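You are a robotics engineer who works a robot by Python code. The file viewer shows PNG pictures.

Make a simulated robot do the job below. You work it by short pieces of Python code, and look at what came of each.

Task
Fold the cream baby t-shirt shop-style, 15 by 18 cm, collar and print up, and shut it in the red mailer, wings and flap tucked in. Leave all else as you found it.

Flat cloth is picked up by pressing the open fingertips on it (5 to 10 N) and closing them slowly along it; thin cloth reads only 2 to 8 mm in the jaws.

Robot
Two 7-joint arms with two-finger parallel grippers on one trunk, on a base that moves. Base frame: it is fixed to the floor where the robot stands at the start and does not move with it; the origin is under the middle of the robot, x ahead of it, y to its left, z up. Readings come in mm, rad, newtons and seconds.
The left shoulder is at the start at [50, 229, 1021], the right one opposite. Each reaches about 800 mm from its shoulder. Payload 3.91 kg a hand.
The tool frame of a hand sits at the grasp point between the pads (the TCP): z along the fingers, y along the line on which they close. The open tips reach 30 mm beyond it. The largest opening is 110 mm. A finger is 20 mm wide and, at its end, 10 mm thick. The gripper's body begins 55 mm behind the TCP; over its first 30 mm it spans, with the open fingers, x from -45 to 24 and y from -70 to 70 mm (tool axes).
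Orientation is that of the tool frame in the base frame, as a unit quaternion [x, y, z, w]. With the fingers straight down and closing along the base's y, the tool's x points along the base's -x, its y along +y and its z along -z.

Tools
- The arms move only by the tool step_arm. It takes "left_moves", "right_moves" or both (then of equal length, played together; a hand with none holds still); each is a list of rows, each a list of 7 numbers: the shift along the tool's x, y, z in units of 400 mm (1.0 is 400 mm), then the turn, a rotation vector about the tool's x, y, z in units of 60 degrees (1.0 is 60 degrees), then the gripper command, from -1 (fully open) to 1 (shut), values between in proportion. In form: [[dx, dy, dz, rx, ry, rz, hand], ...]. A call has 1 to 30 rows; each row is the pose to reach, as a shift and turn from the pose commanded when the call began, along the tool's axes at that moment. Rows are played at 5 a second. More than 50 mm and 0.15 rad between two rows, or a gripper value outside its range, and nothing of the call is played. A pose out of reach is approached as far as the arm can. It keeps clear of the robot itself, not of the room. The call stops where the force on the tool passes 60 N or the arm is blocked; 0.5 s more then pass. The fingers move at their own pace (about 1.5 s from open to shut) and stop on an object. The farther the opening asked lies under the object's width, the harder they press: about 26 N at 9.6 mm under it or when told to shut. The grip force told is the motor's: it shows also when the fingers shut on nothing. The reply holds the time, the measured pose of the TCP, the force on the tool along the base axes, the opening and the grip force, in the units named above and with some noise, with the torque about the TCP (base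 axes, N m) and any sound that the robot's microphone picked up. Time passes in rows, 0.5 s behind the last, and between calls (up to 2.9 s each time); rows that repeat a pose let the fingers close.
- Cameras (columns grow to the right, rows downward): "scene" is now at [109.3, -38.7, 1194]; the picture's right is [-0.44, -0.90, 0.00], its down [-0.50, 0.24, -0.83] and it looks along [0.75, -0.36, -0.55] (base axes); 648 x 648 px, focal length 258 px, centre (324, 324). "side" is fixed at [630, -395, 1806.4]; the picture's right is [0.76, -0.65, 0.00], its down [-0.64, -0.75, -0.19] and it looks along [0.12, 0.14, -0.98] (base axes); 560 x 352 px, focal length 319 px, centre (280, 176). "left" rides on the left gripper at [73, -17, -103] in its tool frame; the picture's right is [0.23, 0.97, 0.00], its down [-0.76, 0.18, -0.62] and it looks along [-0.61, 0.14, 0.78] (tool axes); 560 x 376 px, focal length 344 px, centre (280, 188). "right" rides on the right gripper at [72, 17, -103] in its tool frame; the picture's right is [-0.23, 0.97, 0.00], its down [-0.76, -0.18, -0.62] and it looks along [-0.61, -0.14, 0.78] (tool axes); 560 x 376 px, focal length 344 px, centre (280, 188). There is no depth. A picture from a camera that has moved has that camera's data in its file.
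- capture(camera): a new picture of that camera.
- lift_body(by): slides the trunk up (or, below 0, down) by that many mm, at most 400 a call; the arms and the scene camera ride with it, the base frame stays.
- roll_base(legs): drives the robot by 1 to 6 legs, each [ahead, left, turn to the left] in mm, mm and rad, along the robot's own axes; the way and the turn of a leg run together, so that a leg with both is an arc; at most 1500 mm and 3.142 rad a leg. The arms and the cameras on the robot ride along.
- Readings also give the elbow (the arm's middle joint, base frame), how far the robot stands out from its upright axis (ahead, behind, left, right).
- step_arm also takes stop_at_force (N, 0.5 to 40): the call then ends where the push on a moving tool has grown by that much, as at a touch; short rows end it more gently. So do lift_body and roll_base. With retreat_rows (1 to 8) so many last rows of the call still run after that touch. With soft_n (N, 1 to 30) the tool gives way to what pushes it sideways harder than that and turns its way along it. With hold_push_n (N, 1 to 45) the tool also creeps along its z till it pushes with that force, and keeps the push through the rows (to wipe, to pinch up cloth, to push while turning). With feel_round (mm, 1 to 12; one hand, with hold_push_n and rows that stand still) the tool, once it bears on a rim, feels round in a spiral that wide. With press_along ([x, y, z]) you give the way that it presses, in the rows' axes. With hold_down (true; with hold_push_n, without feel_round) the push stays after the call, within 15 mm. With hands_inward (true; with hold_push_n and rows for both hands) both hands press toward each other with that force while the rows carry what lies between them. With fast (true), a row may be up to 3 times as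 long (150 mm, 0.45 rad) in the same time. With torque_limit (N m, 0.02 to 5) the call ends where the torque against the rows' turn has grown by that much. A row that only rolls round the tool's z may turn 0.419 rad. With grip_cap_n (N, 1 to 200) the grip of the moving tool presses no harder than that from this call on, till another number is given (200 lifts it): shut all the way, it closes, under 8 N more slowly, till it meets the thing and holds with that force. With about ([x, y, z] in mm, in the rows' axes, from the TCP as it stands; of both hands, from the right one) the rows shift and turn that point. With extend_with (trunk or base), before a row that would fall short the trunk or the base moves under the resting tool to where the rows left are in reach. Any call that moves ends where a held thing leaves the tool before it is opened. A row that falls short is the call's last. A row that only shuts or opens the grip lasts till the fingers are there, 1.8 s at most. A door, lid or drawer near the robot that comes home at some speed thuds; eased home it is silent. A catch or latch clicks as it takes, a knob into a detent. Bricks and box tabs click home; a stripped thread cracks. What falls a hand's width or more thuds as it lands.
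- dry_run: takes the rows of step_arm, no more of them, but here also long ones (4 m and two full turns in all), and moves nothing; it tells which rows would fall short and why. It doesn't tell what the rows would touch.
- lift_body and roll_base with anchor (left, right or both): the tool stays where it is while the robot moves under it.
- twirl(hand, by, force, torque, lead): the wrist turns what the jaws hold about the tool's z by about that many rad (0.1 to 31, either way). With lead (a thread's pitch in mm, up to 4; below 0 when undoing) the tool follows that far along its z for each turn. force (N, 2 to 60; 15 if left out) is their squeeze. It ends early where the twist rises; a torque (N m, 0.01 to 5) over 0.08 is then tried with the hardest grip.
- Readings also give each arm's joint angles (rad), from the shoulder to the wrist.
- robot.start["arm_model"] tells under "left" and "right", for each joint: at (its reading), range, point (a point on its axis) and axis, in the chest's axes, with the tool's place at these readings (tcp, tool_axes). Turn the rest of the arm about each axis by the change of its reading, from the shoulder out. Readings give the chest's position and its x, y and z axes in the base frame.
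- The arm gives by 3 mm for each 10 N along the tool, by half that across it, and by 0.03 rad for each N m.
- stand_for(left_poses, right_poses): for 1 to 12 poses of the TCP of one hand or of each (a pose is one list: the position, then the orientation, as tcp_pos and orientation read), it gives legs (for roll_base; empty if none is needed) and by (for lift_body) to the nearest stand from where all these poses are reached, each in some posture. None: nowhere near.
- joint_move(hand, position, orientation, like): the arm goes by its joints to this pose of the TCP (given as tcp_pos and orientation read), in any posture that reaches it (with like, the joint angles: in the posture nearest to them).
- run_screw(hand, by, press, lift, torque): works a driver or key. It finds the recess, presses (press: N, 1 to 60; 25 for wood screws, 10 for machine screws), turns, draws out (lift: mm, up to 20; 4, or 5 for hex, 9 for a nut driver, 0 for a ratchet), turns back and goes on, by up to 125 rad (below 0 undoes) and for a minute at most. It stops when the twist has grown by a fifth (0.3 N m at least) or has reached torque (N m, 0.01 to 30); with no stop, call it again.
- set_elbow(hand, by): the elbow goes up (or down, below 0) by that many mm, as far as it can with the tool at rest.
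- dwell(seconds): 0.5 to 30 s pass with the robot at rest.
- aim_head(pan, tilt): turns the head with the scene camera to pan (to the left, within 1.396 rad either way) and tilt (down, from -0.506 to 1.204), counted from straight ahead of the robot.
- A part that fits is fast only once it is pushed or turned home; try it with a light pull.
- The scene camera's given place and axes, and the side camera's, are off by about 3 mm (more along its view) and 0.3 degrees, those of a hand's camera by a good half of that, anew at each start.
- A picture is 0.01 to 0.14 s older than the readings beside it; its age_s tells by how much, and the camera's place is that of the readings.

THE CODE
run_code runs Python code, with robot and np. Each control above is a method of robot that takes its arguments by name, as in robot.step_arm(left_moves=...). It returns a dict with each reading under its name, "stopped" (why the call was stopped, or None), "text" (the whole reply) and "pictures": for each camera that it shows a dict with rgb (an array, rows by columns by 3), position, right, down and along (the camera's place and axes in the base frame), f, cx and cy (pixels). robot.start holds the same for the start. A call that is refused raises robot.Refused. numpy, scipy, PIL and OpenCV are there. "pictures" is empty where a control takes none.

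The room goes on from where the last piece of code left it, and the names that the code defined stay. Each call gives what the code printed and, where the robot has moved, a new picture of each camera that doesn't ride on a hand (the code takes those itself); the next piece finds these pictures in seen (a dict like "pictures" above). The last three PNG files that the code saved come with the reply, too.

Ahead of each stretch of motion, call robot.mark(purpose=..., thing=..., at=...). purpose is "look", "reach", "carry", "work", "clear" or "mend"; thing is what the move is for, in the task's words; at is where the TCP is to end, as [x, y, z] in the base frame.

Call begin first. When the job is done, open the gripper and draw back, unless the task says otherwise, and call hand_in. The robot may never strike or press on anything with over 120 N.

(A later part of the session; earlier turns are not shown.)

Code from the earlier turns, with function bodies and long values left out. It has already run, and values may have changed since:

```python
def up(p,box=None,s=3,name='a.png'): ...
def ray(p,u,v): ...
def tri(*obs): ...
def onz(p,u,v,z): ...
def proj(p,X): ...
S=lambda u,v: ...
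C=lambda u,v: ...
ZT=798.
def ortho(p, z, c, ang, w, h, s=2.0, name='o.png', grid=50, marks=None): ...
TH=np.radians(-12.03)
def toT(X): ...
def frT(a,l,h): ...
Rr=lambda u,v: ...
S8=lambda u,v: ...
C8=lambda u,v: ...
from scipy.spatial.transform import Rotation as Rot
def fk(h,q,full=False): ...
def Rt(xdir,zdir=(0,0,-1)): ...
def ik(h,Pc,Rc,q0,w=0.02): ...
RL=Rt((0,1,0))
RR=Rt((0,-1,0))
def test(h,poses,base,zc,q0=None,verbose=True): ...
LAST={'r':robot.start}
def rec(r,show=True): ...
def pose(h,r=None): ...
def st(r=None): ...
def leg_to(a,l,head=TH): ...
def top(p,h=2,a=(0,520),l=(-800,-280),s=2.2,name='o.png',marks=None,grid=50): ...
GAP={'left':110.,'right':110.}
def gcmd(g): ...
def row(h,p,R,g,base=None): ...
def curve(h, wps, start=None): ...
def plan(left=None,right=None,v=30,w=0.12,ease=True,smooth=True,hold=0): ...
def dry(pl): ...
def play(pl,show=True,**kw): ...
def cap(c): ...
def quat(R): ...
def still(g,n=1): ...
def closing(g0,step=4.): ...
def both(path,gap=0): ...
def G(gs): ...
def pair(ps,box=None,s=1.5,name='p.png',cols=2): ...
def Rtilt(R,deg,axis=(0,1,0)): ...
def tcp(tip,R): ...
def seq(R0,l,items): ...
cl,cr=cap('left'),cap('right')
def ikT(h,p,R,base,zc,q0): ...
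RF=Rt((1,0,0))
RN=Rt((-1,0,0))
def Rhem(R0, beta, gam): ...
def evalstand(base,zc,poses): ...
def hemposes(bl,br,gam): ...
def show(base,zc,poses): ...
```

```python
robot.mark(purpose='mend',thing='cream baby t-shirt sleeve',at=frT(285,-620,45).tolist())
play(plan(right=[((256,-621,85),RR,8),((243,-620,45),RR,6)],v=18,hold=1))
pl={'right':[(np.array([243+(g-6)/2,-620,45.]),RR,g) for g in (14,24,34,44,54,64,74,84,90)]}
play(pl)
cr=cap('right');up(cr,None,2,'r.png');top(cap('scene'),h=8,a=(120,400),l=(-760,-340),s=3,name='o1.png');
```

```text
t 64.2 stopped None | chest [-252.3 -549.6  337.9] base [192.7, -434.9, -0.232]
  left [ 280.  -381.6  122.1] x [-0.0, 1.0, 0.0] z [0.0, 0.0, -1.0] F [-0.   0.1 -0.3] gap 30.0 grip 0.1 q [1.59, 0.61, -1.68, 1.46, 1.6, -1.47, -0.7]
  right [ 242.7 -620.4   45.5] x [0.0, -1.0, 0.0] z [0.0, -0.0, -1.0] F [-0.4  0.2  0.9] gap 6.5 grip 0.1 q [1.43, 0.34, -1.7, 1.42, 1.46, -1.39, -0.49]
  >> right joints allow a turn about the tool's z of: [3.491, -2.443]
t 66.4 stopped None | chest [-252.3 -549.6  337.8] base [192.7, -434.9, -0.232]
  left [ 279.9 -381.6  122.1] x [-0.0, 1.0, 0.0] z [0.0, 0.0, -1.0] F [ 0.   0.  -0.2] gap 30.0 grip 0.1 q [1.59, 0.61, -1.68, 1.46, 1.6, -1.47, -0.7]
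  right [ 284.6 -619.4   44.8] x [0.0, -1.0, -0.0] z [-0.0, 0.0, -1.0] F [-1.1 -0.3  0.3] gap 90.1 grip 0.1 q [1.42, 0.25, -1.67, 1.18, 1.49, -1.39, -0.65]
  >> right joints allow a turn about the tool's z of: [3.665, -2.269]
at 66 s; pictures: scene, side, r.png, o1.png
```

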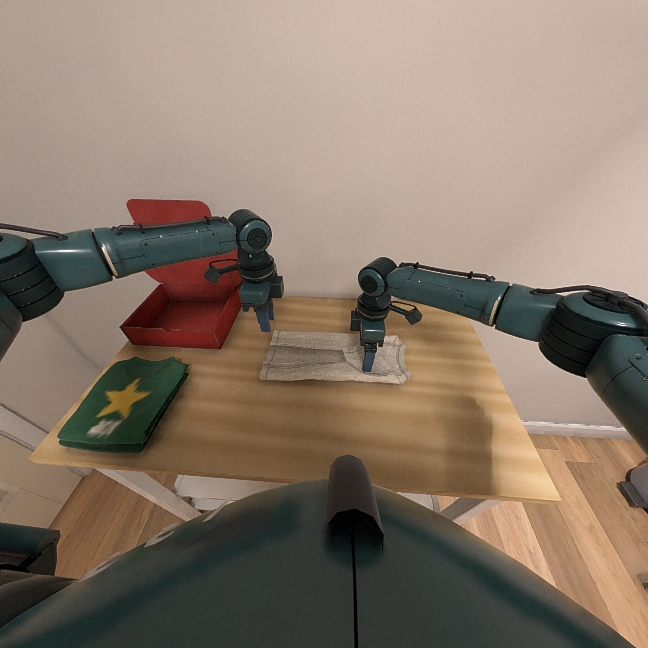

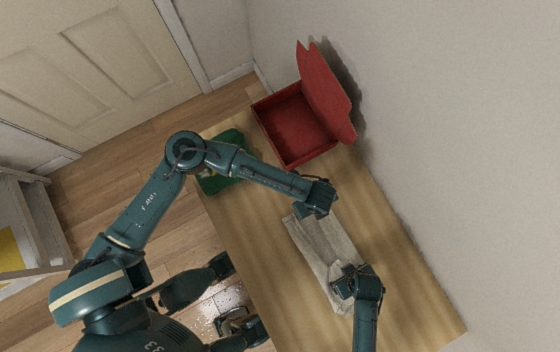

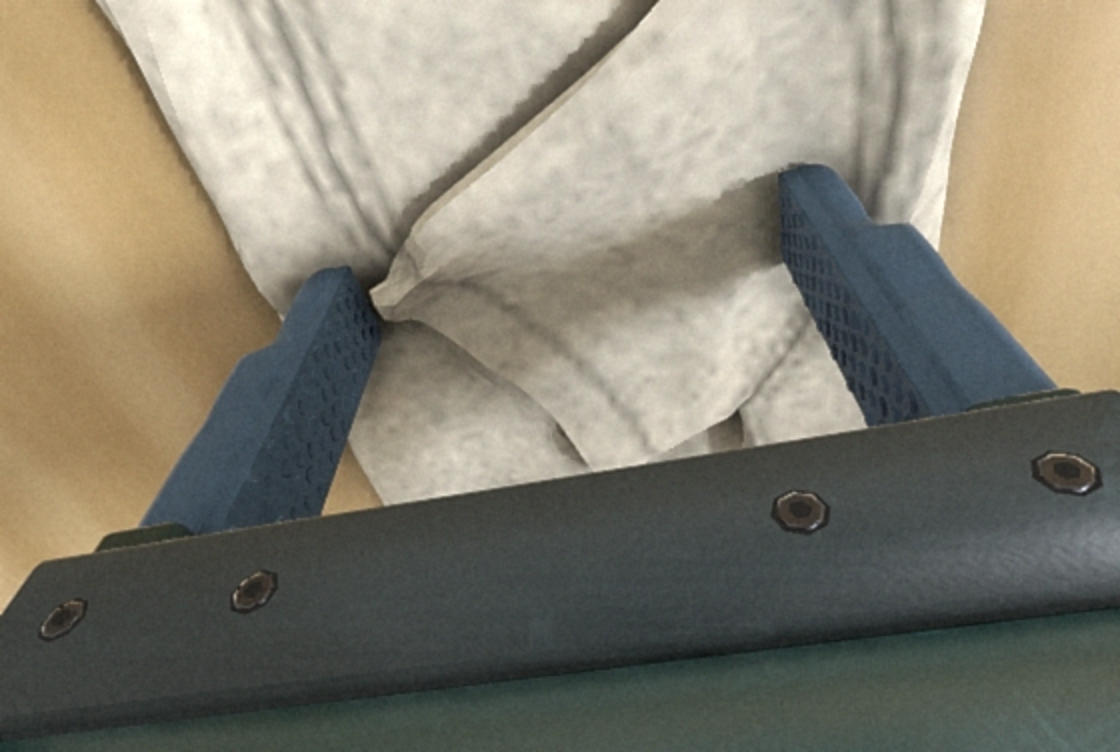

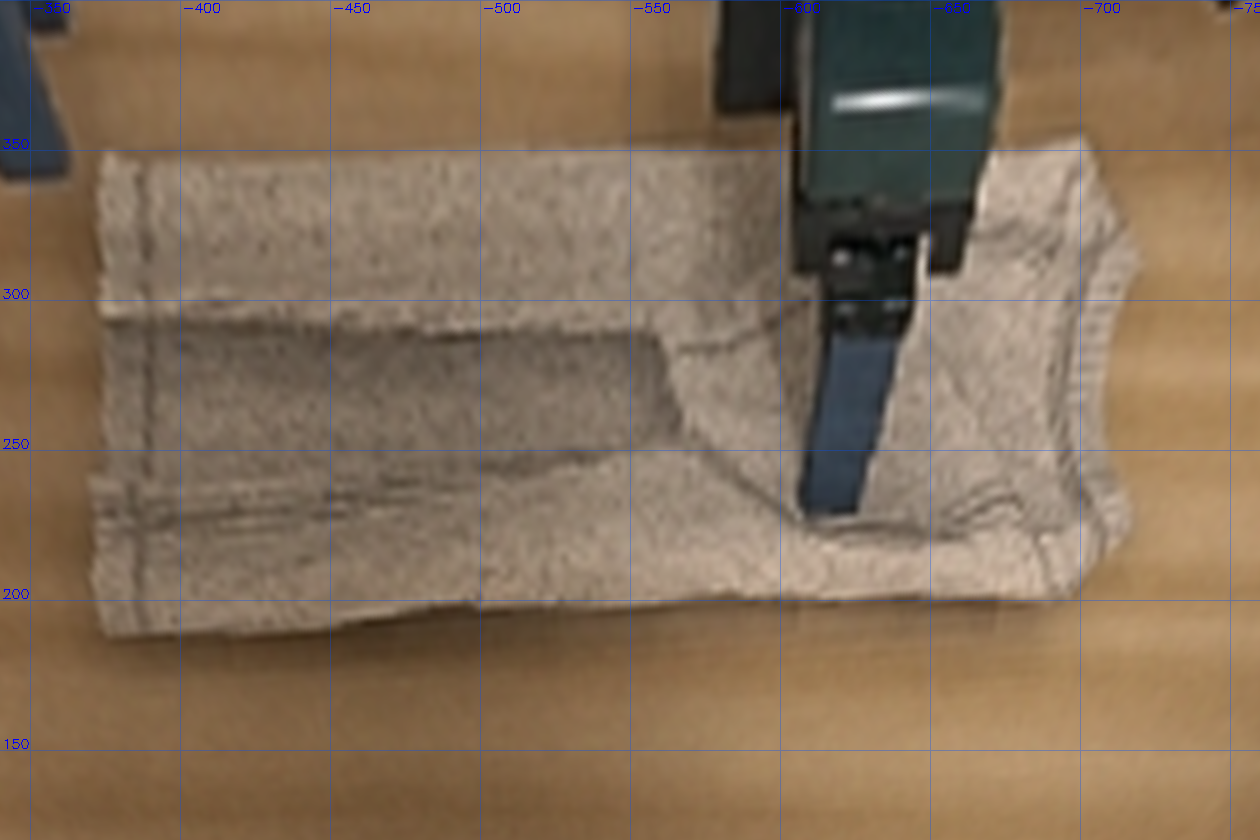

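```python
RLh=Rhem(RF,3,0);RRh=Rhem(RN,18,0)
robot.mark(purpose='reach',thing='cream baby t-shirt hem',at=frT(212,-395,36).tolist())
pl=plan(left=[((274,-380,120),Rtilt(RL,-10,(0,0,1)),32),((252,-372,100),RLh,38)],
        right=[((283,-618,85),Rtilt(RR,-8,(0,0,1)),90),((150,-470,105),RRh,38)],v=28,w=0.135);dry(pl)
play(pl)
lg=leg_to(-192,-570);print(lg)
rec(robot.roll_base(legs=[lg]))
cl,cr=cap('left'),cap('right');pair([cl,cr],None,1.3)
```

```text
dry: 15 rows; every row is in reach
t 69.9 stopped None | chest [-252.1 -549.7  338.8] base [192.7, -434.9, -0.232]
  left [ 252.5 -372.   100.2] x [1.0, -0.0, 0.05] z [0.05, 0.0, -1.0] F [ 0.2  0.  -0.1] gap 36.1 grip 0.1 q [1.55, 0.71, -1.7, 1.64, 1.5, -1.41, -2.18]
  right [ 150.6 -469.4  103.2] x [-0.95, 0.01, -0.31] z [0.31, -0.0, -0.95] F [-0.5 -0.4  0.4] gap 39.1 grip 0.2 q [1.47, 0.0, -1.65, 1.69, 1.14, -1.54, 1.69]
  >> left joints allow a turn about the tool's z of: [0.698, -5.236]
  >> right joints allow a turn about the tool's z of: [1.745, -4.712]
[61.99692304230919, -19.03932021160134, 0.022036890985082186]
t 72.4 stopped stopped in leg 1: the robot was blocked (the scanner: something stands in the base's way); the commanded pose is now the measured one | chest [-239.7 -553.5  338.6] base [209.1, -441.5, -0.227]
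  left [ 264.1 -373.8  100.1] x [1.0, 0.0, 0.05] z [0.05, 0.0, -1.0] F [ 0.  -0.1 -0.1] gap 36.1 grip 0.0 q [1.55, 0.71, -1.7, 1.64, 1.5, -1.41, -2.18]
  right [ 162.3 -471.4  103.4] x [-0.95, -0.0, -0.32] z [0.32, -0.0, -0.95] F [-1.  -0.6  0. ] gap 39.1 grip 0.1 q [1.47, 0.0, -1.65, 1.69, 1.14, -1.54, 1.69]
  >> stops so far: 1
  >> stopped in leg 1: the robot was blocked (the scanner: something stands in the base's way); the commanded pose is now the measured one
at 72 s; pictures: scene, side, p.png
```

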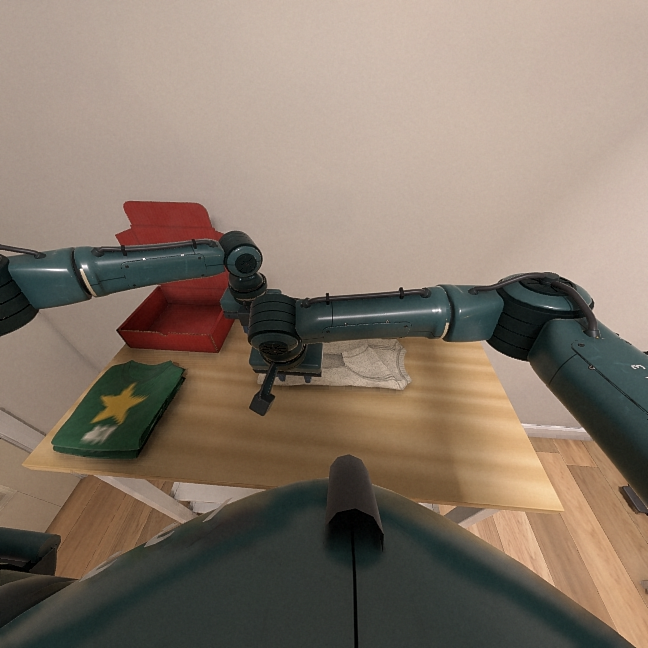

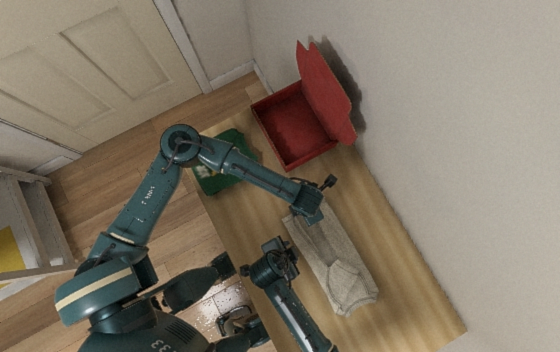

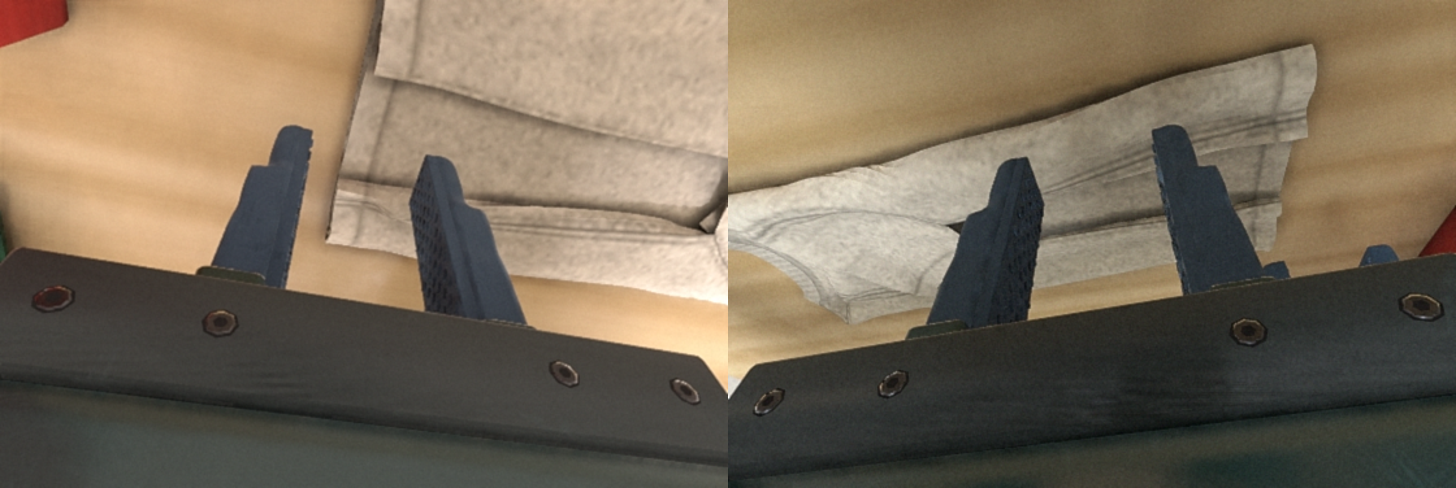

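```python
def curbase():
    r=LAST['r'];c=toT(r['chest position']);return (c[0],c[1],r['robot x, y, heading'][2]-TH),c[2]+ZT
b,zc=curbase()
show(b,zc,hemposes(5,20,5))
show(b,zc,hemposes(8,23,10))
top(cl,h=12,a=(170,360),l=(-480,-340),s=4.5,name='o1.png',grid=20)
top(cr,h=14,a=(170,360),l=(-480,-340),s=4.5,name='o2.png',grid=20)
top(seen['side'],h=8,a=(120,400),l=(-760,-340),s=3,name='o3.png');
```

```text
base (np.float64(-239.6984390562831), np.float64(-553.5148221267261), np.float64(-0.01703689098508218))
  left [ 313.4 -395.    35.9] [1.4, 0.54, -1.67, 1.35, 1.4, -1.3, -2.28] 0.0 0.0 0.71
  left [ 313.4 -541.3  139.9] [1.65, 0.14, -1.74, 1.16, 1.61, -1.45, -2.11] 0.0 0.0 0.54
  left [ 313.4 -652.6   64.8] [1.41, -0.33, -1.61, 0.54, 1.36, -1.46, -2.24] 0.0 0.0 0.07
  right [ 206.7 -395.    34.2] [1.25, -0.26, -1.63, 1.19, 0.93, -1.45, 1.49] 0.0 0.0 0.14
  right [ 206.7 -541.2  138.2] [1.66, 0.25, -1.73, 1.8, 1.27, -1.37, 1.6] 0.0 0.0 0.63
  right [ 206.7 -652.5   63.1] [1.36, 0.63, -1.66, 1.98, 1.0, -1.3, 1.44] 0.0 0.0 0.53
base (np.float64(-239.6984390562831), np.float64(-553.5148221267261), np.float64(-0.01703689098508218))
  left [ 311.8 -395.    35.7] [1.39, 0.56, -1.67, 1.41, 1.34, -1.27, -2.23] 0.0 0.0 0.73
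  left [ 311.8 -542.6  139.6] [1.66, 0.14, -1.76, 1.2, 1.55, -1.45, -2.06] 0.0 0.0 0.54
  left [ 311.8 -655.2   64.3] [1.4, -0.39, -1.61, 0.5, 1.26, -1.49, -2.22] 0.1 0.0 0.02
  right [ 205.3 -395.    33.6] [1.23, -0.25, -1.63, 1.22, 0.85, -1.46, 1.52] 0.0 0.0 0.15
  right [ 205.3 -542.4  137.5] [1.62, 0.28, -1.71, 1.86, 1.17, -1.36, 1.65] 0.0 0.0 0.64
  right [ 205.3 -654.8   62.2] [1.28, 0.7, -1.59, 2.03, 0.9, -1.24, 1.45] 0.0 0.0 0.48
at 72 s; pictures: o1.png, o2.png, o3.png
```

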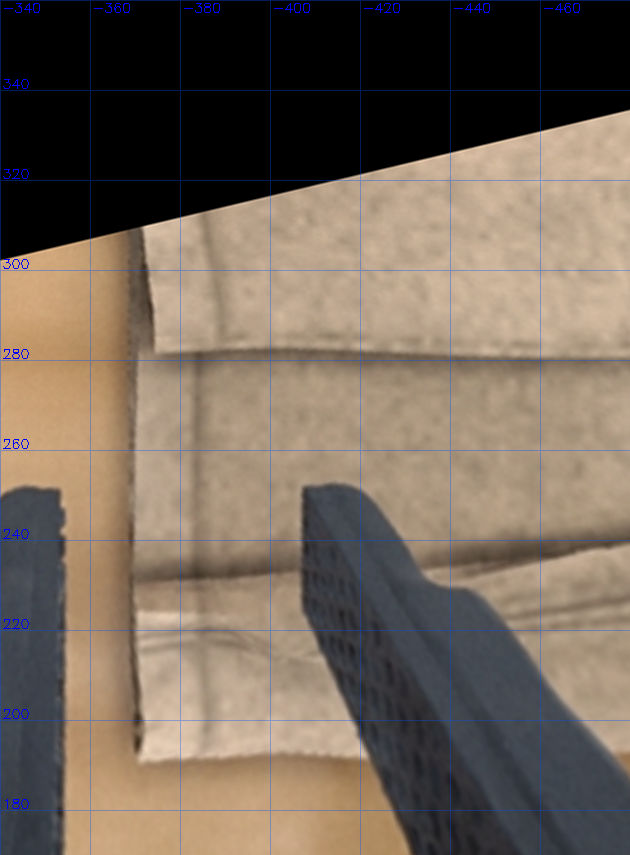

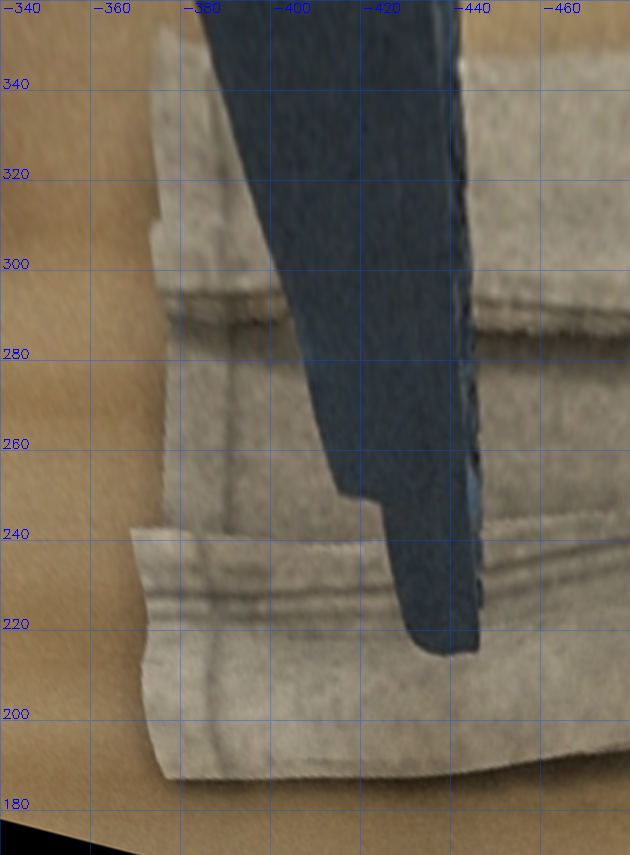

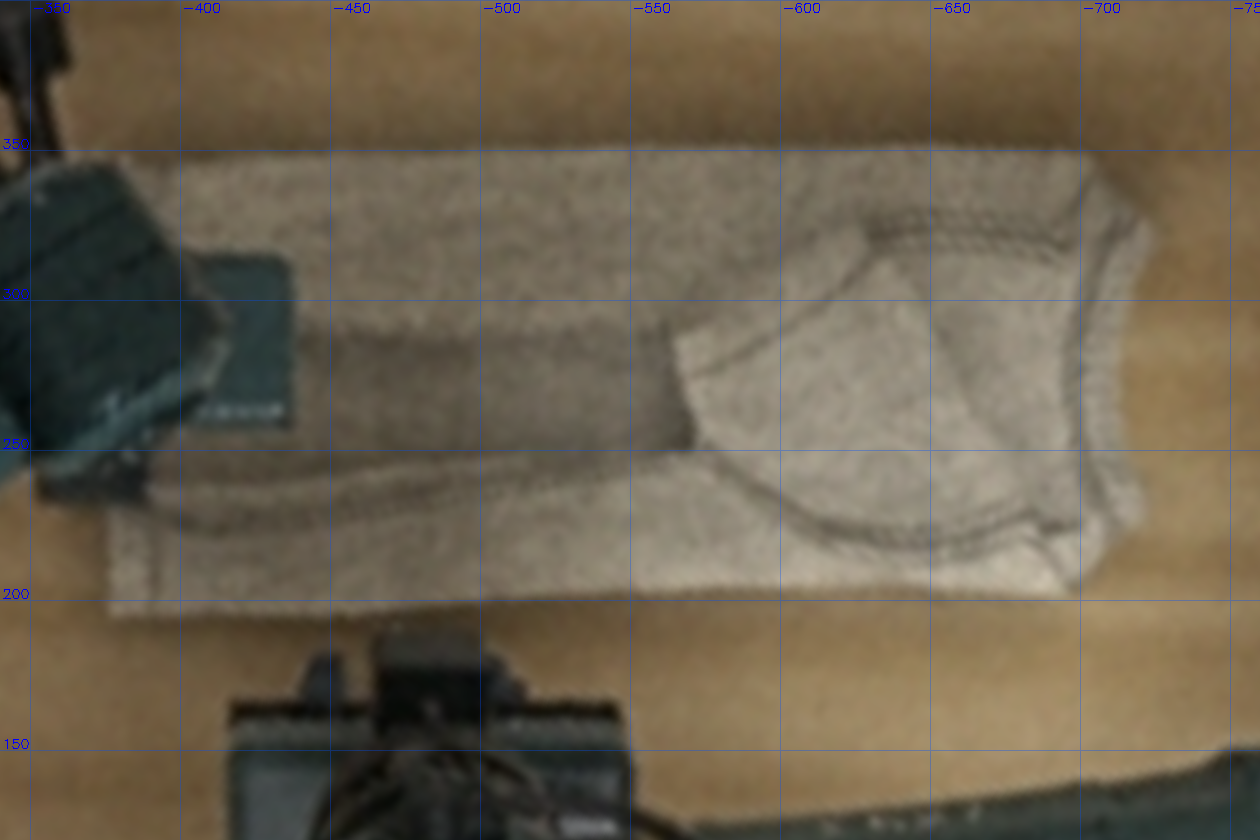

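```python
RLh=Rhem(RF,2,0);RRh=Rhem(RN,15,0)
robot.mark(purpose='reach',thing='cream baby t-shirt hem',at=frT(212,-397,40).tolist())
pl=plan(left=[(tcp((306,-392,50),RLh),RLh,38),(tcp((311,-396,19),RLh),RLh,38)],
        right=[(tcp((205,-405,52),RRh),RRh,38),(tcp((218,-397,21),RRh),RRh,38)],v=18);dry(pl)
play(pl)
gl,gr=LAST['r']['left_finger_gap'],LAST['r']['right_finger_gap']
rec(robot.step_arm(left_moves=still(38,8),right_moves=still(38,8),hold_push_n=8))
c0l,c0r=cap('left'),cap('right');pair([c0l,c0r],(100,0,480,250),1.9)
```

```text
dry: 9 rows; every row is in reach
t 74.7 stopped None | chest [-239.7 -553.5  338.6] base [209.1, -441.5, -0.227]
  left [ 310.5 -395.9   48.9] x [1.0, 0.0, 0.04] z [0.04, 0.0, -1.0] F [ 0.1 -0.1  0. ] gap 36.1 grip 0.1 q [1.44, 0.53, -1.7, 1.34, 1.48, -1.34, -2.29]
  right [ 210.1 -397.4   49.7] x [-0.97, 0.0, -0.26] z [0.26, 0.0, -0.97] F [-1.  -0.4  0.3] gap 39.1 grip 0.0 q [1.35, -0.26, -1.67, 1.14, 1.13, -1.41, 1.45]
  >> left joints allow a turn about the tool's z of: [0.698, -5.236]
  >> right joints allow a turn about the tool's z of: [1.745, -4.363]
  >> stops so far: 1
t 76.4 stopped None | chest [-241.  -554.   338.7] base [209.1, -441.5, -0.227]
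  left [ 310.1 -395.9   35.9] x [1.0, 0.0, 0.04] z [0.04, 0.0, -1.0] F [-1.   1.1  8.1] gap 36.1 grip 0.2 q [1.42, 0.52, -1.7, 1.32, 1.46, -1.32, -2.3]
  right [ 212.7 -397.1   40.2] x [-0.97, 0.0, -0.26] z [0.26, 0.01, -0.97] F [-2.3 -1.6  7.8] gap 38.0 grip 0.2 q [1.33, -0.27, -1.68, 1.11, 1.12, -1.39, 1.44]
  >> left joints allow a turn about the tool's z of: [0.698, -5.236]
  >> right joints allow a turn about the tool's z of: [1.745, -2.967]
  >> stops so far: 1
at 76 s; pictures: scene, side, p.png
```

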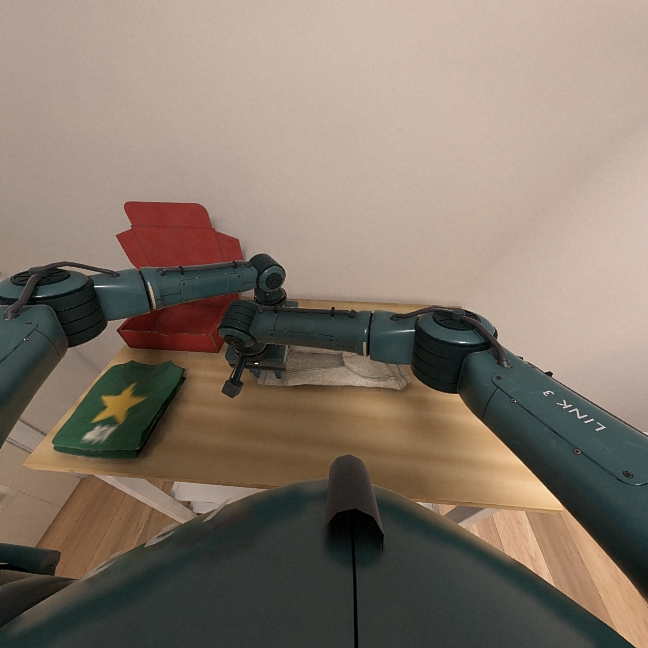

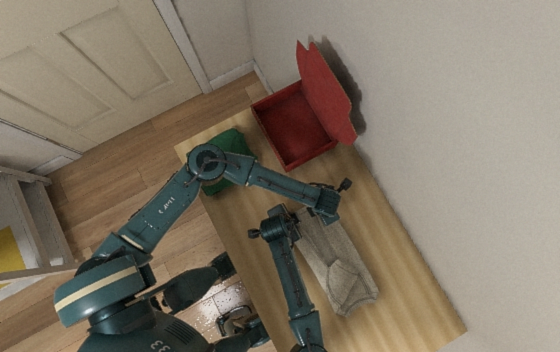

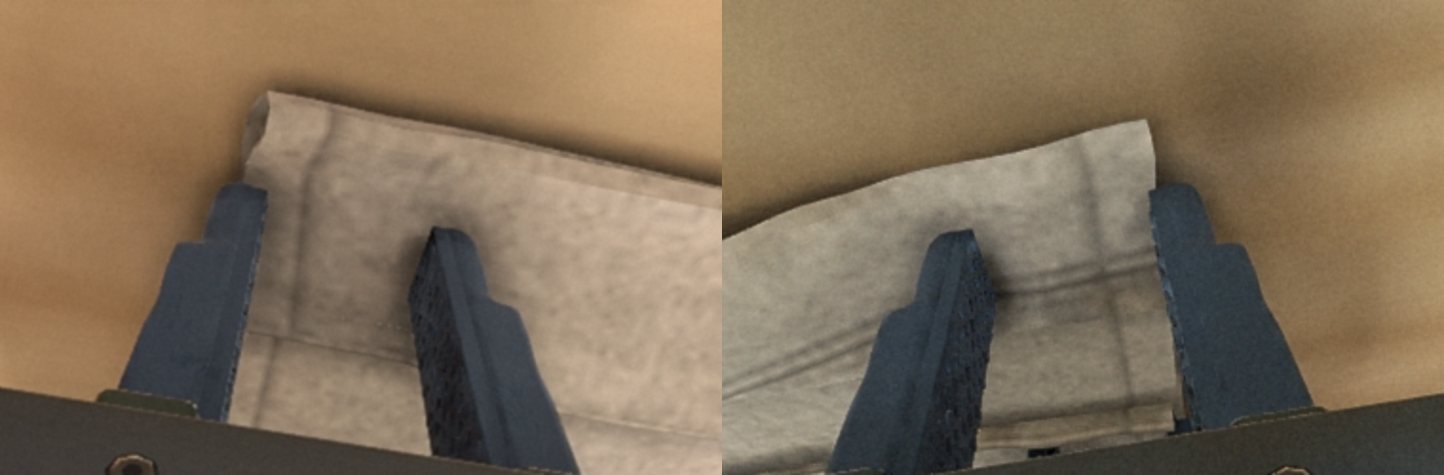

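```python
rec(robot.step_arm(left_moves=G([32,27,22,17,12,0]),right_moves=G([33,28,23,18,13,0]),hold_push_n=8))
GAP.update(left=0.,right=0.)
cl,cr=cap('left'),cap('right');pair([cl,cr],(100,0,480,250),1.9);top(cap('side'),h=8,a=(120,400),l=(-760,-340),s=3,name='o3.png');
```

```text
t 83.6 stopped None | chest [-240.9 -553.9  338.6] base [209.1, -441.5, -0.227]
  left [ 311.2 -396.3   36.2] x [1.0, 0.0, 0.04] z [0.04, -0.0, -1.0] F [-0.5 -0.1  8.1] gap 4.6 grip 25.9 q [1.42, 0.52, -1.69, 1.31, 1.46, -1.32, -2.31]
  right [ 213.3 -397.    40.2] x [-0.97, 0.0, -0.26] z [0.26, 0.0, -0.97] F [-0.8  0.3  7.7] gap 8.0 grip 7.1 q [1.33, -0.28, -1.67, 1.1, 1.12, -1.39, 1.43]
  >> left joints allow a turn about the tool's z of: [0.698, -5.411]
  >> right joints allow a turn about the tool's z of: [1.745, -2.967]
  >> stops so far: 1
at 84 s; pictures: scene, side, p.png, o3.png
```

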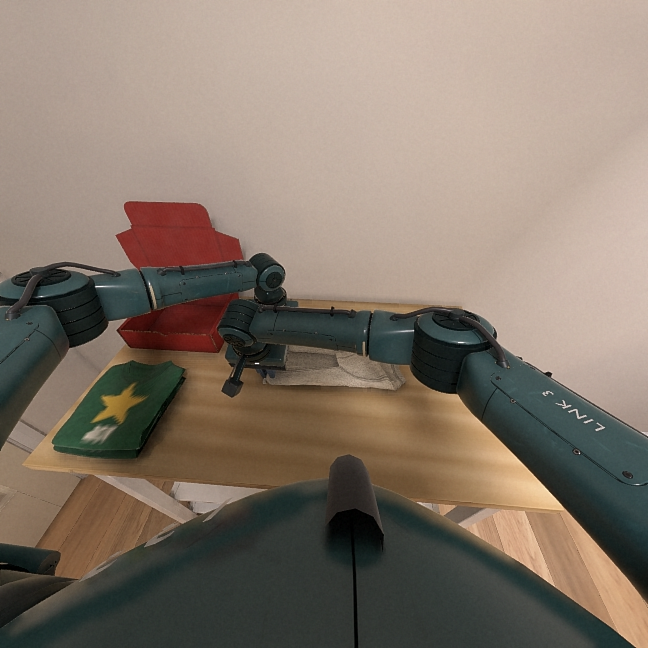

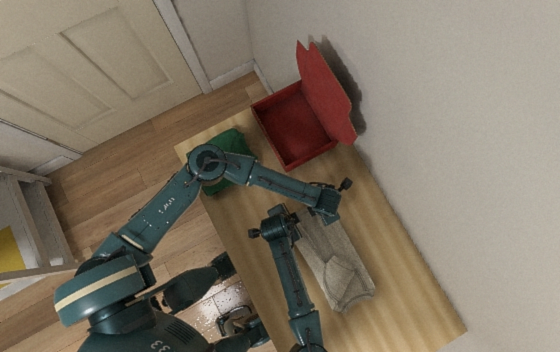

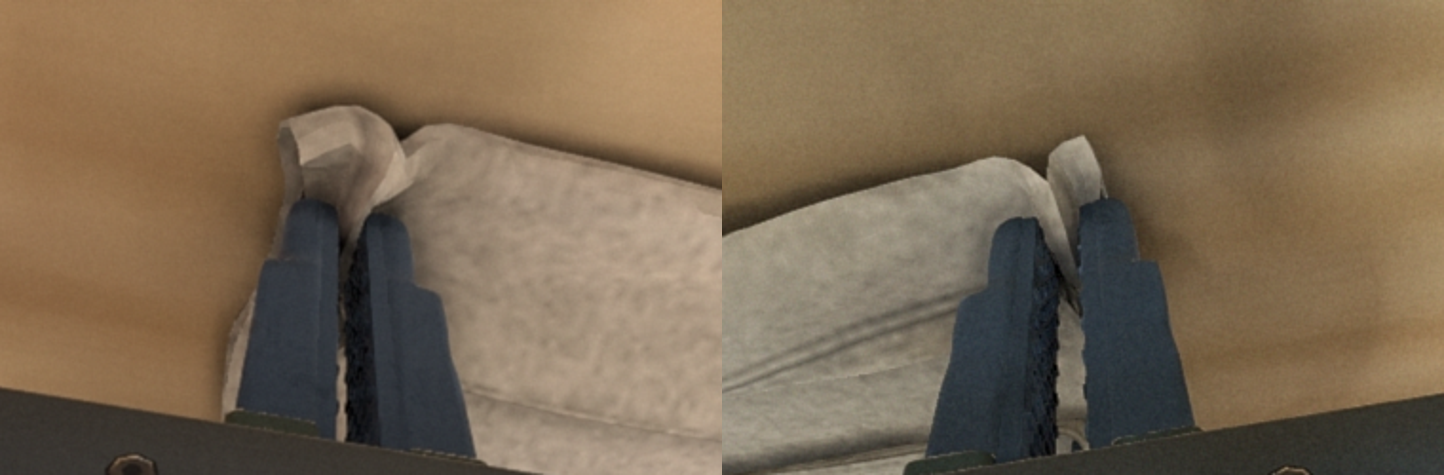

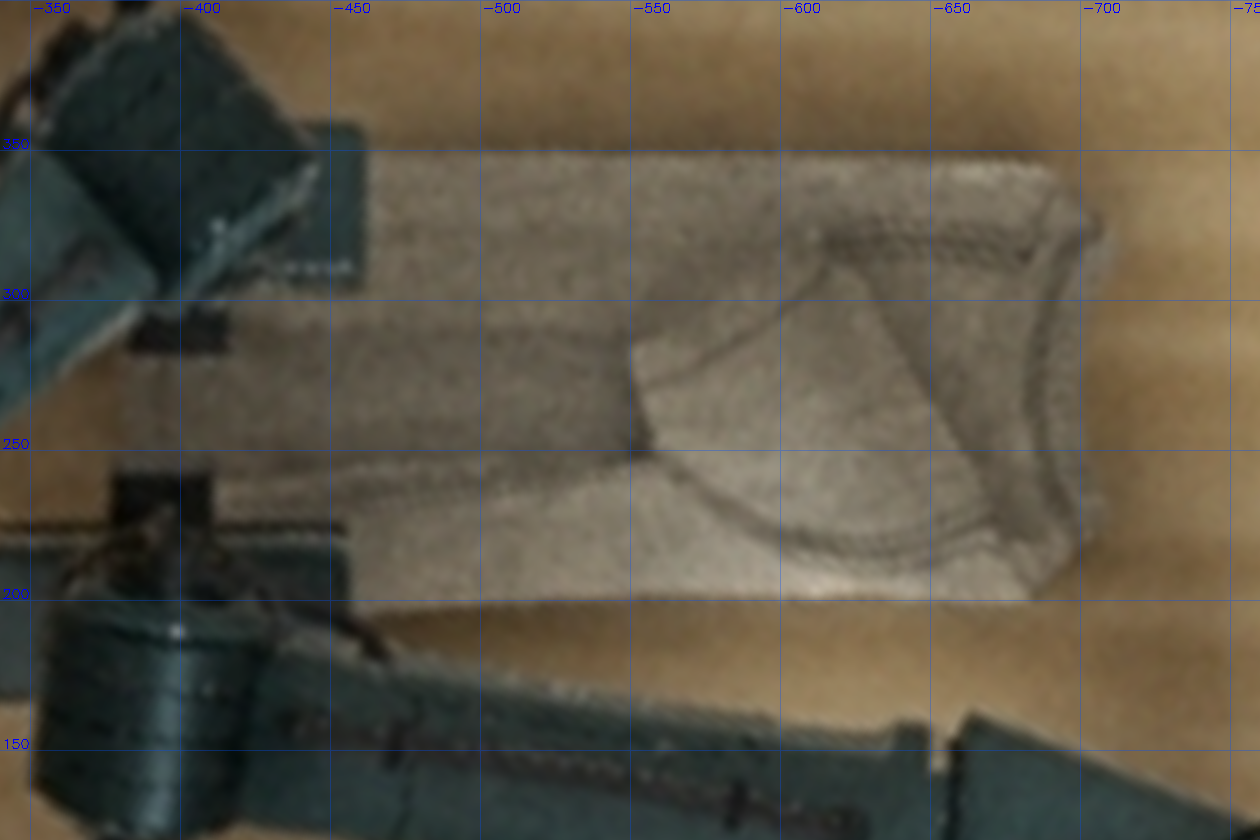

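```python
pL,RL0=pose('left');pR,RR0=pose('right')
tL=pL+30*RL0[:,2];tR=pR+30*RR0[:,2];print(tL,tR)
Lw=[];Rw=[]
for f in np.linspace(0,1,11)[1:]:
    ph=np.pi*f;u=(1-np.cos(ph))/2
    Rl=Rhem(RF,2+4*f,7*f);Rr_=Rhem(RN,15+3*f,7*f)
    hh=26*f+78*np.sin(ph)
    Lw.append((tcp(tL+[3*f,-237*u,hh+1*f],Rl),Rl,0));Rw.append((tcp(tR+[5*f,-237*u,hh-1*f],Rr_),Rr_,0))
pl=plan(left=Lw,right=Rw,v=15);r=dry(pl)
if 'every row is in reach' in r['text']:
    robot.mark(purpose='work',thing='cream baby t-shirt',at=frT(*Rw[-1][0]).tolist())
    play(pl)
    cl,cr=cap('left'),cap('right');pair([cl,cr],None,1.3);top(cap('scene'),h=12,a=(120,400),l=(-760,-440),s=3,name='o1.png');top(cap('side'),h=12,a=(120,400),l=(-760,-440),s=3,name='o2.png');
```

```text
[ 312.4 -396.4    6.2] [ 221.1 -396.9   11.2]
dry: 24 rows; every row is in reach
t 89.1 stopped None | chest [-239.9 -553.6  339.3] base [209.1, -441.5, -0.227]
  left [ 312.4 -636.5   57.8] x [0.99, -0.01, 0.1] z [0.1, 0.12, -0.99] F [0. 0. 0.] gap 4.2 grip 26.1 q [1.43, -0.27, -1.7, 0.64, 1.4, -1.45, -2.18]
  right [ 217.7 -637.6   60. ] x [-0.95, 0.04, -0.31] z [0.31, 0.11, -0.94] F [-0.9 -0.3  0.2] gap 7.2 grip 5.7 q [1.33, 0.58, -1.61, 1.9, 1.04, -1.29, 1.39]
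  >> left joints allow a turn about the tool's z of: [0.698, -5.236]
  >> right joints allow a turn about the tool's z of: [2.443, -2.967]
  >> stops so far: 1
at 89 s; pictures: scene, side, p.png, o1.png, o2.png
```

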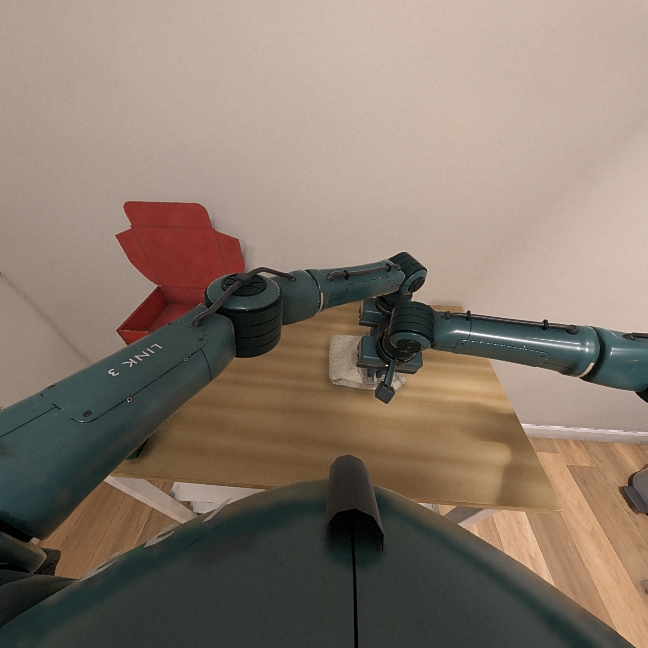

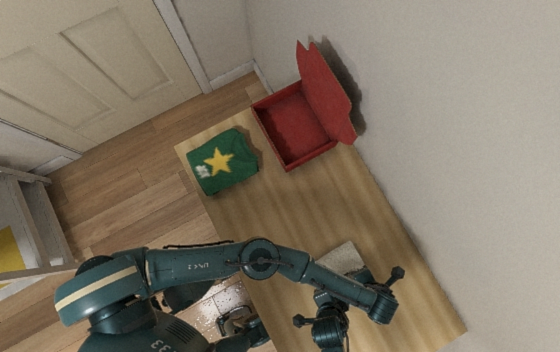

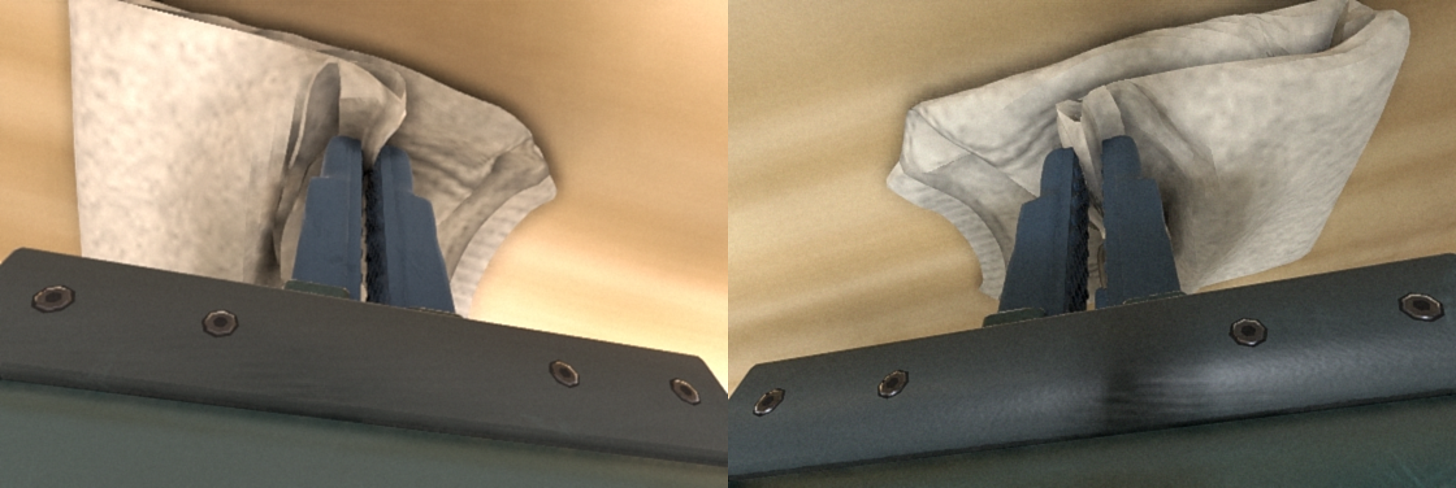

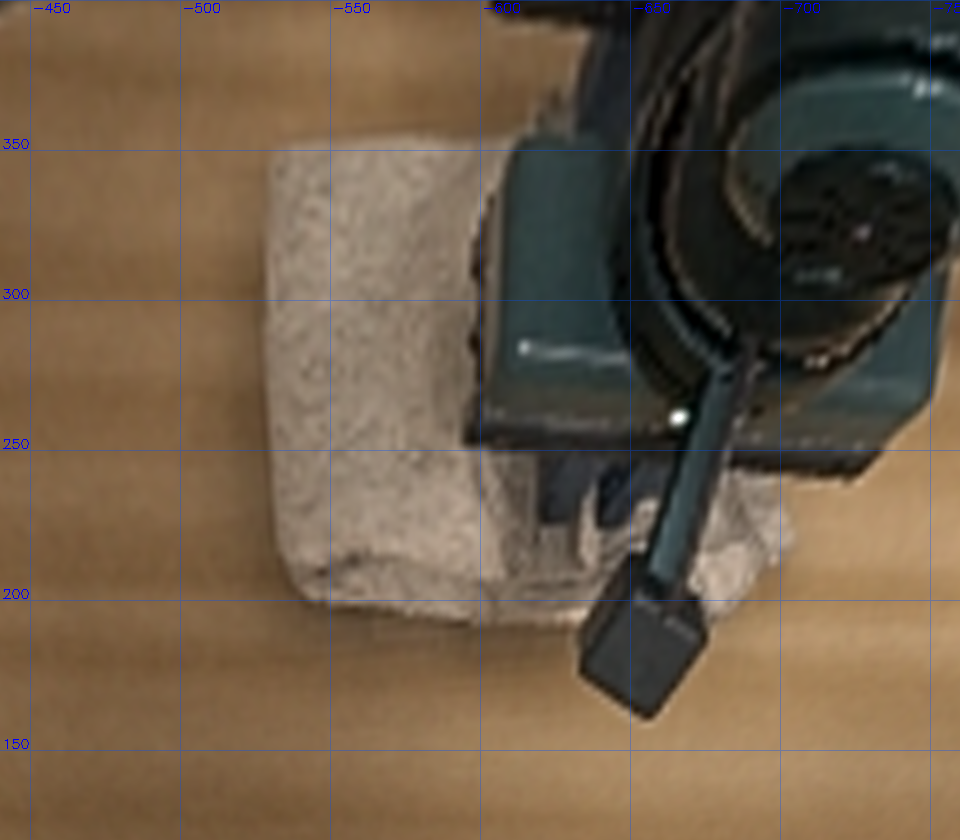

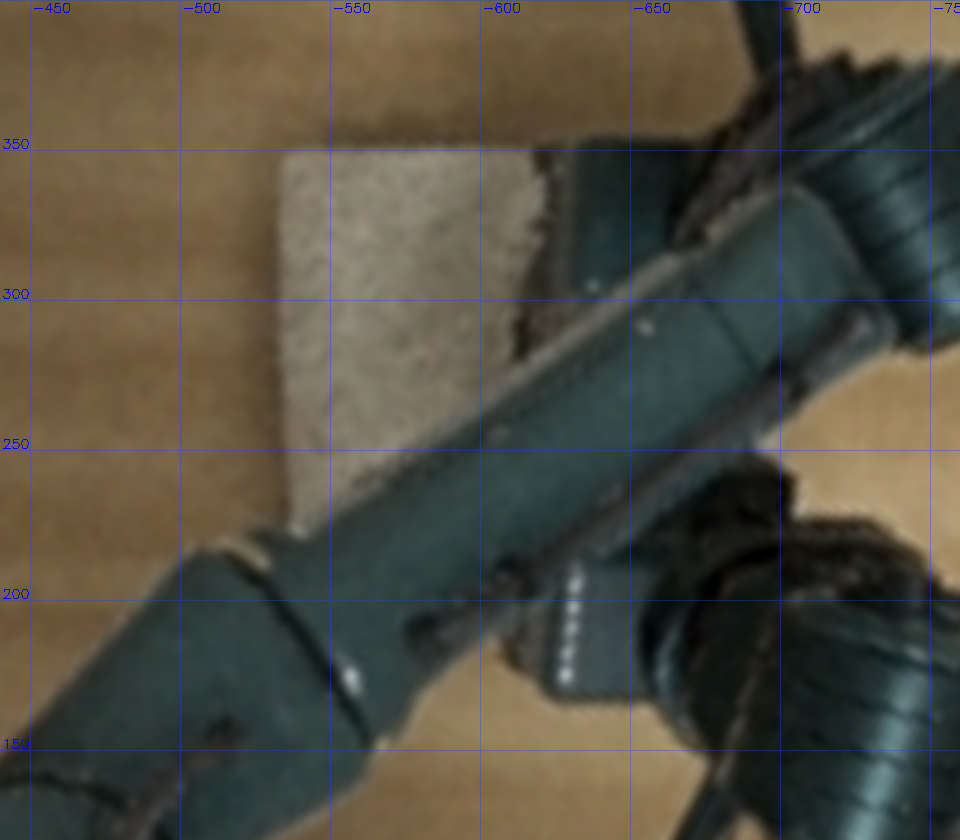

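```python
def seq2(R0,beta,items):
    out=[]
    for a,l,h,gam,g in items:
        R=Rhem(R0,beta,gam);out.append((tcp((a,l,h),R),R,g))
    return out
it=[(-628,1,6,0),(-623,1,5,0),(-623,1,4,12),(-625,1,2,22),(-631,1,-1,24),(-641,1,-5,24),(-653,2,-9,24),(-665,3,-13,24),(-677,4,-17,24),(-689,6,-20,24),(-697,16,-22,24),(-698,36,-22,26),(-688,60,-19,30),(-668,80,-14,34)]
pl={'left':seq2(RF,6,[(315.5,l,28+h,gm,g) for l,h,gm,g in it]),'right':seq2(RN,18,[(226.5,l,31+h,gm,g) for l,h,gm,g in it])}
r=dry(pl)
if 'every row is in reach' in r['text']:
    robot.mark(purpose='work',thing='cream baby t-shirt',at=frT(*pl['right'][9][0]).tolist())
    play(pl)
    cl,cr=cap('left'),cap('right');pair([cl,cr],None,1.3)
```

```text
dry: 14 rows; every row is in reach
t 92.4 stopped None | chest [-239.8 -553.6  339.4] base [209.1, -441.5, -0.227]
  left [ 311.6 -660.5  136.3] x [0.99, 0.02, 0.1] z [0.1, -0.24, -0.96] F [ 0.3  0.3 -0.2] gap 33.8 grip 0.0 q [1.51, -0.05, -1.52, 0.97, 1.53, -1.31, -2.1]
  right [ 217.1 -661.8  138.5] x [-0.95, -0.08, -0.3] z [0.31, -0.22, -0.92] F [-0.7 -0.7  0.3] gap 33.8 grip 0.0 q [1.54, 0.47, -1.62, 1.89, 1.17, -1.7, 1.35]
  >> left joints allow a turn about the tool's z of: [0.873, -5.061]
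  >> right joints allow a turn about the tool's z of: [1.745, -2.967]
  >> stops so far: 1
at 92 s; pictures: scene, side, p.png
```

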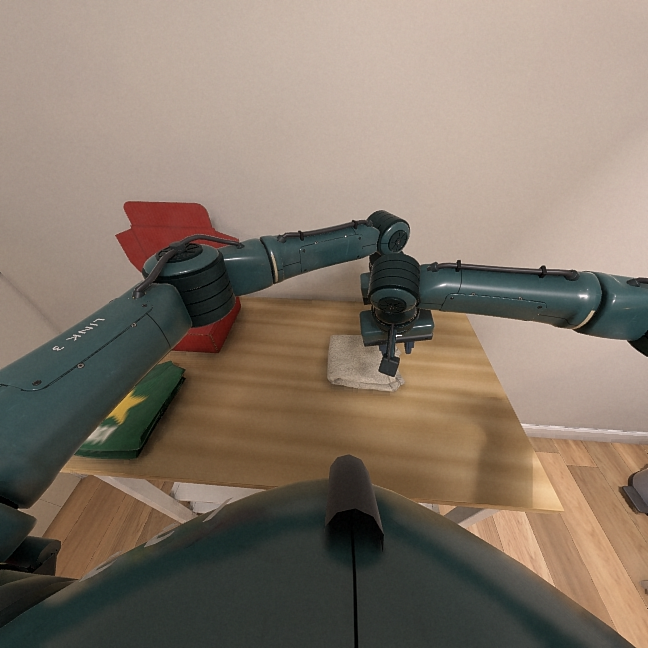

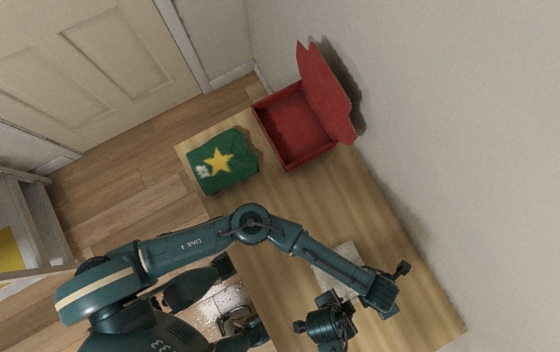

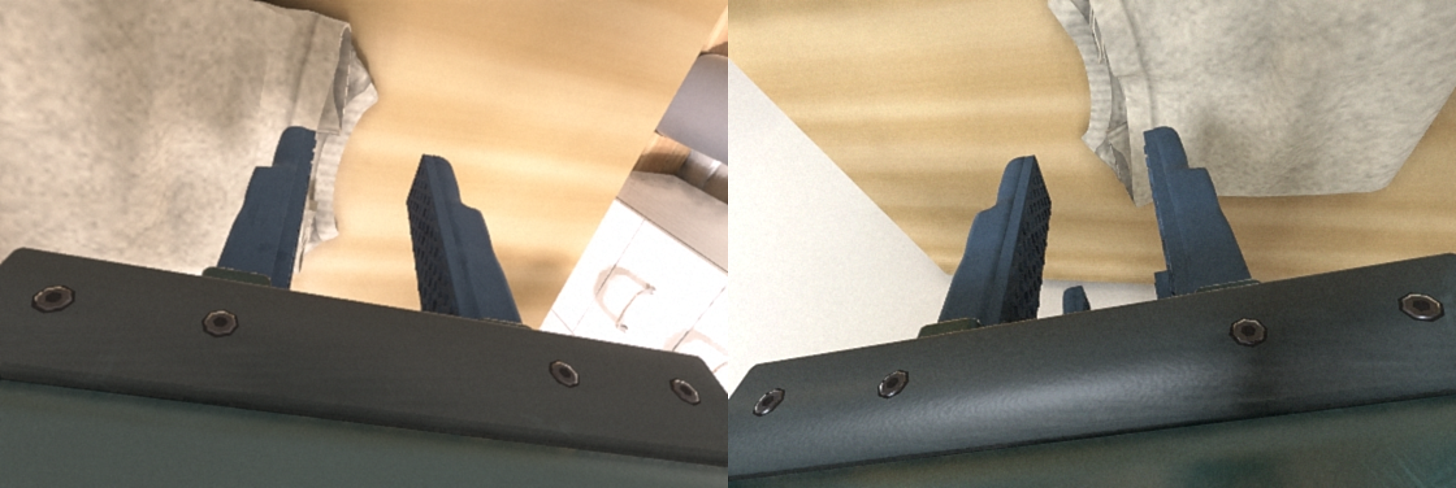

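```python
RLg=Rhem(RF,14,0)
RRp=Rt((0,0,1),(1,0.25,-0.6))
Rmid=Rhem(Rt((0,-1,0)),35,0)
pl=plan(left=[(tcp((300,-625,112),Rhem(RF,8,-8)),Rhem(RF,8,-8),38),(tcp((280,-560,100),Rhem(RF,12,-2)),Rhem(RF,12,-2),40),(tcp((268,-537,62),RLg),RLg,40)],
        right=[((170,-740,165),Rhem(Rt((-1,-0.35,0)),22,-8),40),((190,-790,185),Rmid,50),((230,-800,195),RRp,60)],v=32,w=0.138)
r=dry(pl)
if 'every row is in reach' in r['text']:
    robot.mark(purpose='reach',thing='folded t-shirt',at=frT(260,-537,36).tolist())
    play(pl)
    cl=cap('left');up(cl,None,2,'l.png');top(cap('scene'),h=15,a=(150,400),l=(-740,-480),s=3.5,name='o1.png',grid=20);top(cl,h=18,a=(150,400),l=(-740,-480),s=3.5,name='o2.png',grid=20);
```

```text
dry: 28 rows; every row is in reach
t 98.3 stopped None | chest [-239.9 -553.6  340.8] base [209.1, -441.5, -0.227]
  left [ 261.1 -537.3   91.3] x [0.97, -0.0, 0.24] z [0.24, -0.0, -0.97] F [ 0.  -0.2 -0.3] gap 38.4 grip 0.0 q [1.53, 0.3, -1.73, 1.58, 1.29, -1.34, -1.8]
  right [ 229.8 -799.7  194.9] x [0.49, 0.12, 0.86] z [0.84, 0.21, -0.51] F [-2.4 -1.1  0.6] gap 59.3 grip 0.1 q [1.79, 1.3, -2.01, 2.34, 0.43, -0.79, -1.82]
  >> left joints allow a turn about the tool's z of: [1.222, -5.411]
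  >> right joints allow a turn about the tool's z of: [5.061, -1.396]
  >> stops so far: 1
at 98 s; pictures: scene, side, l.png, o1.png, o2.png
```

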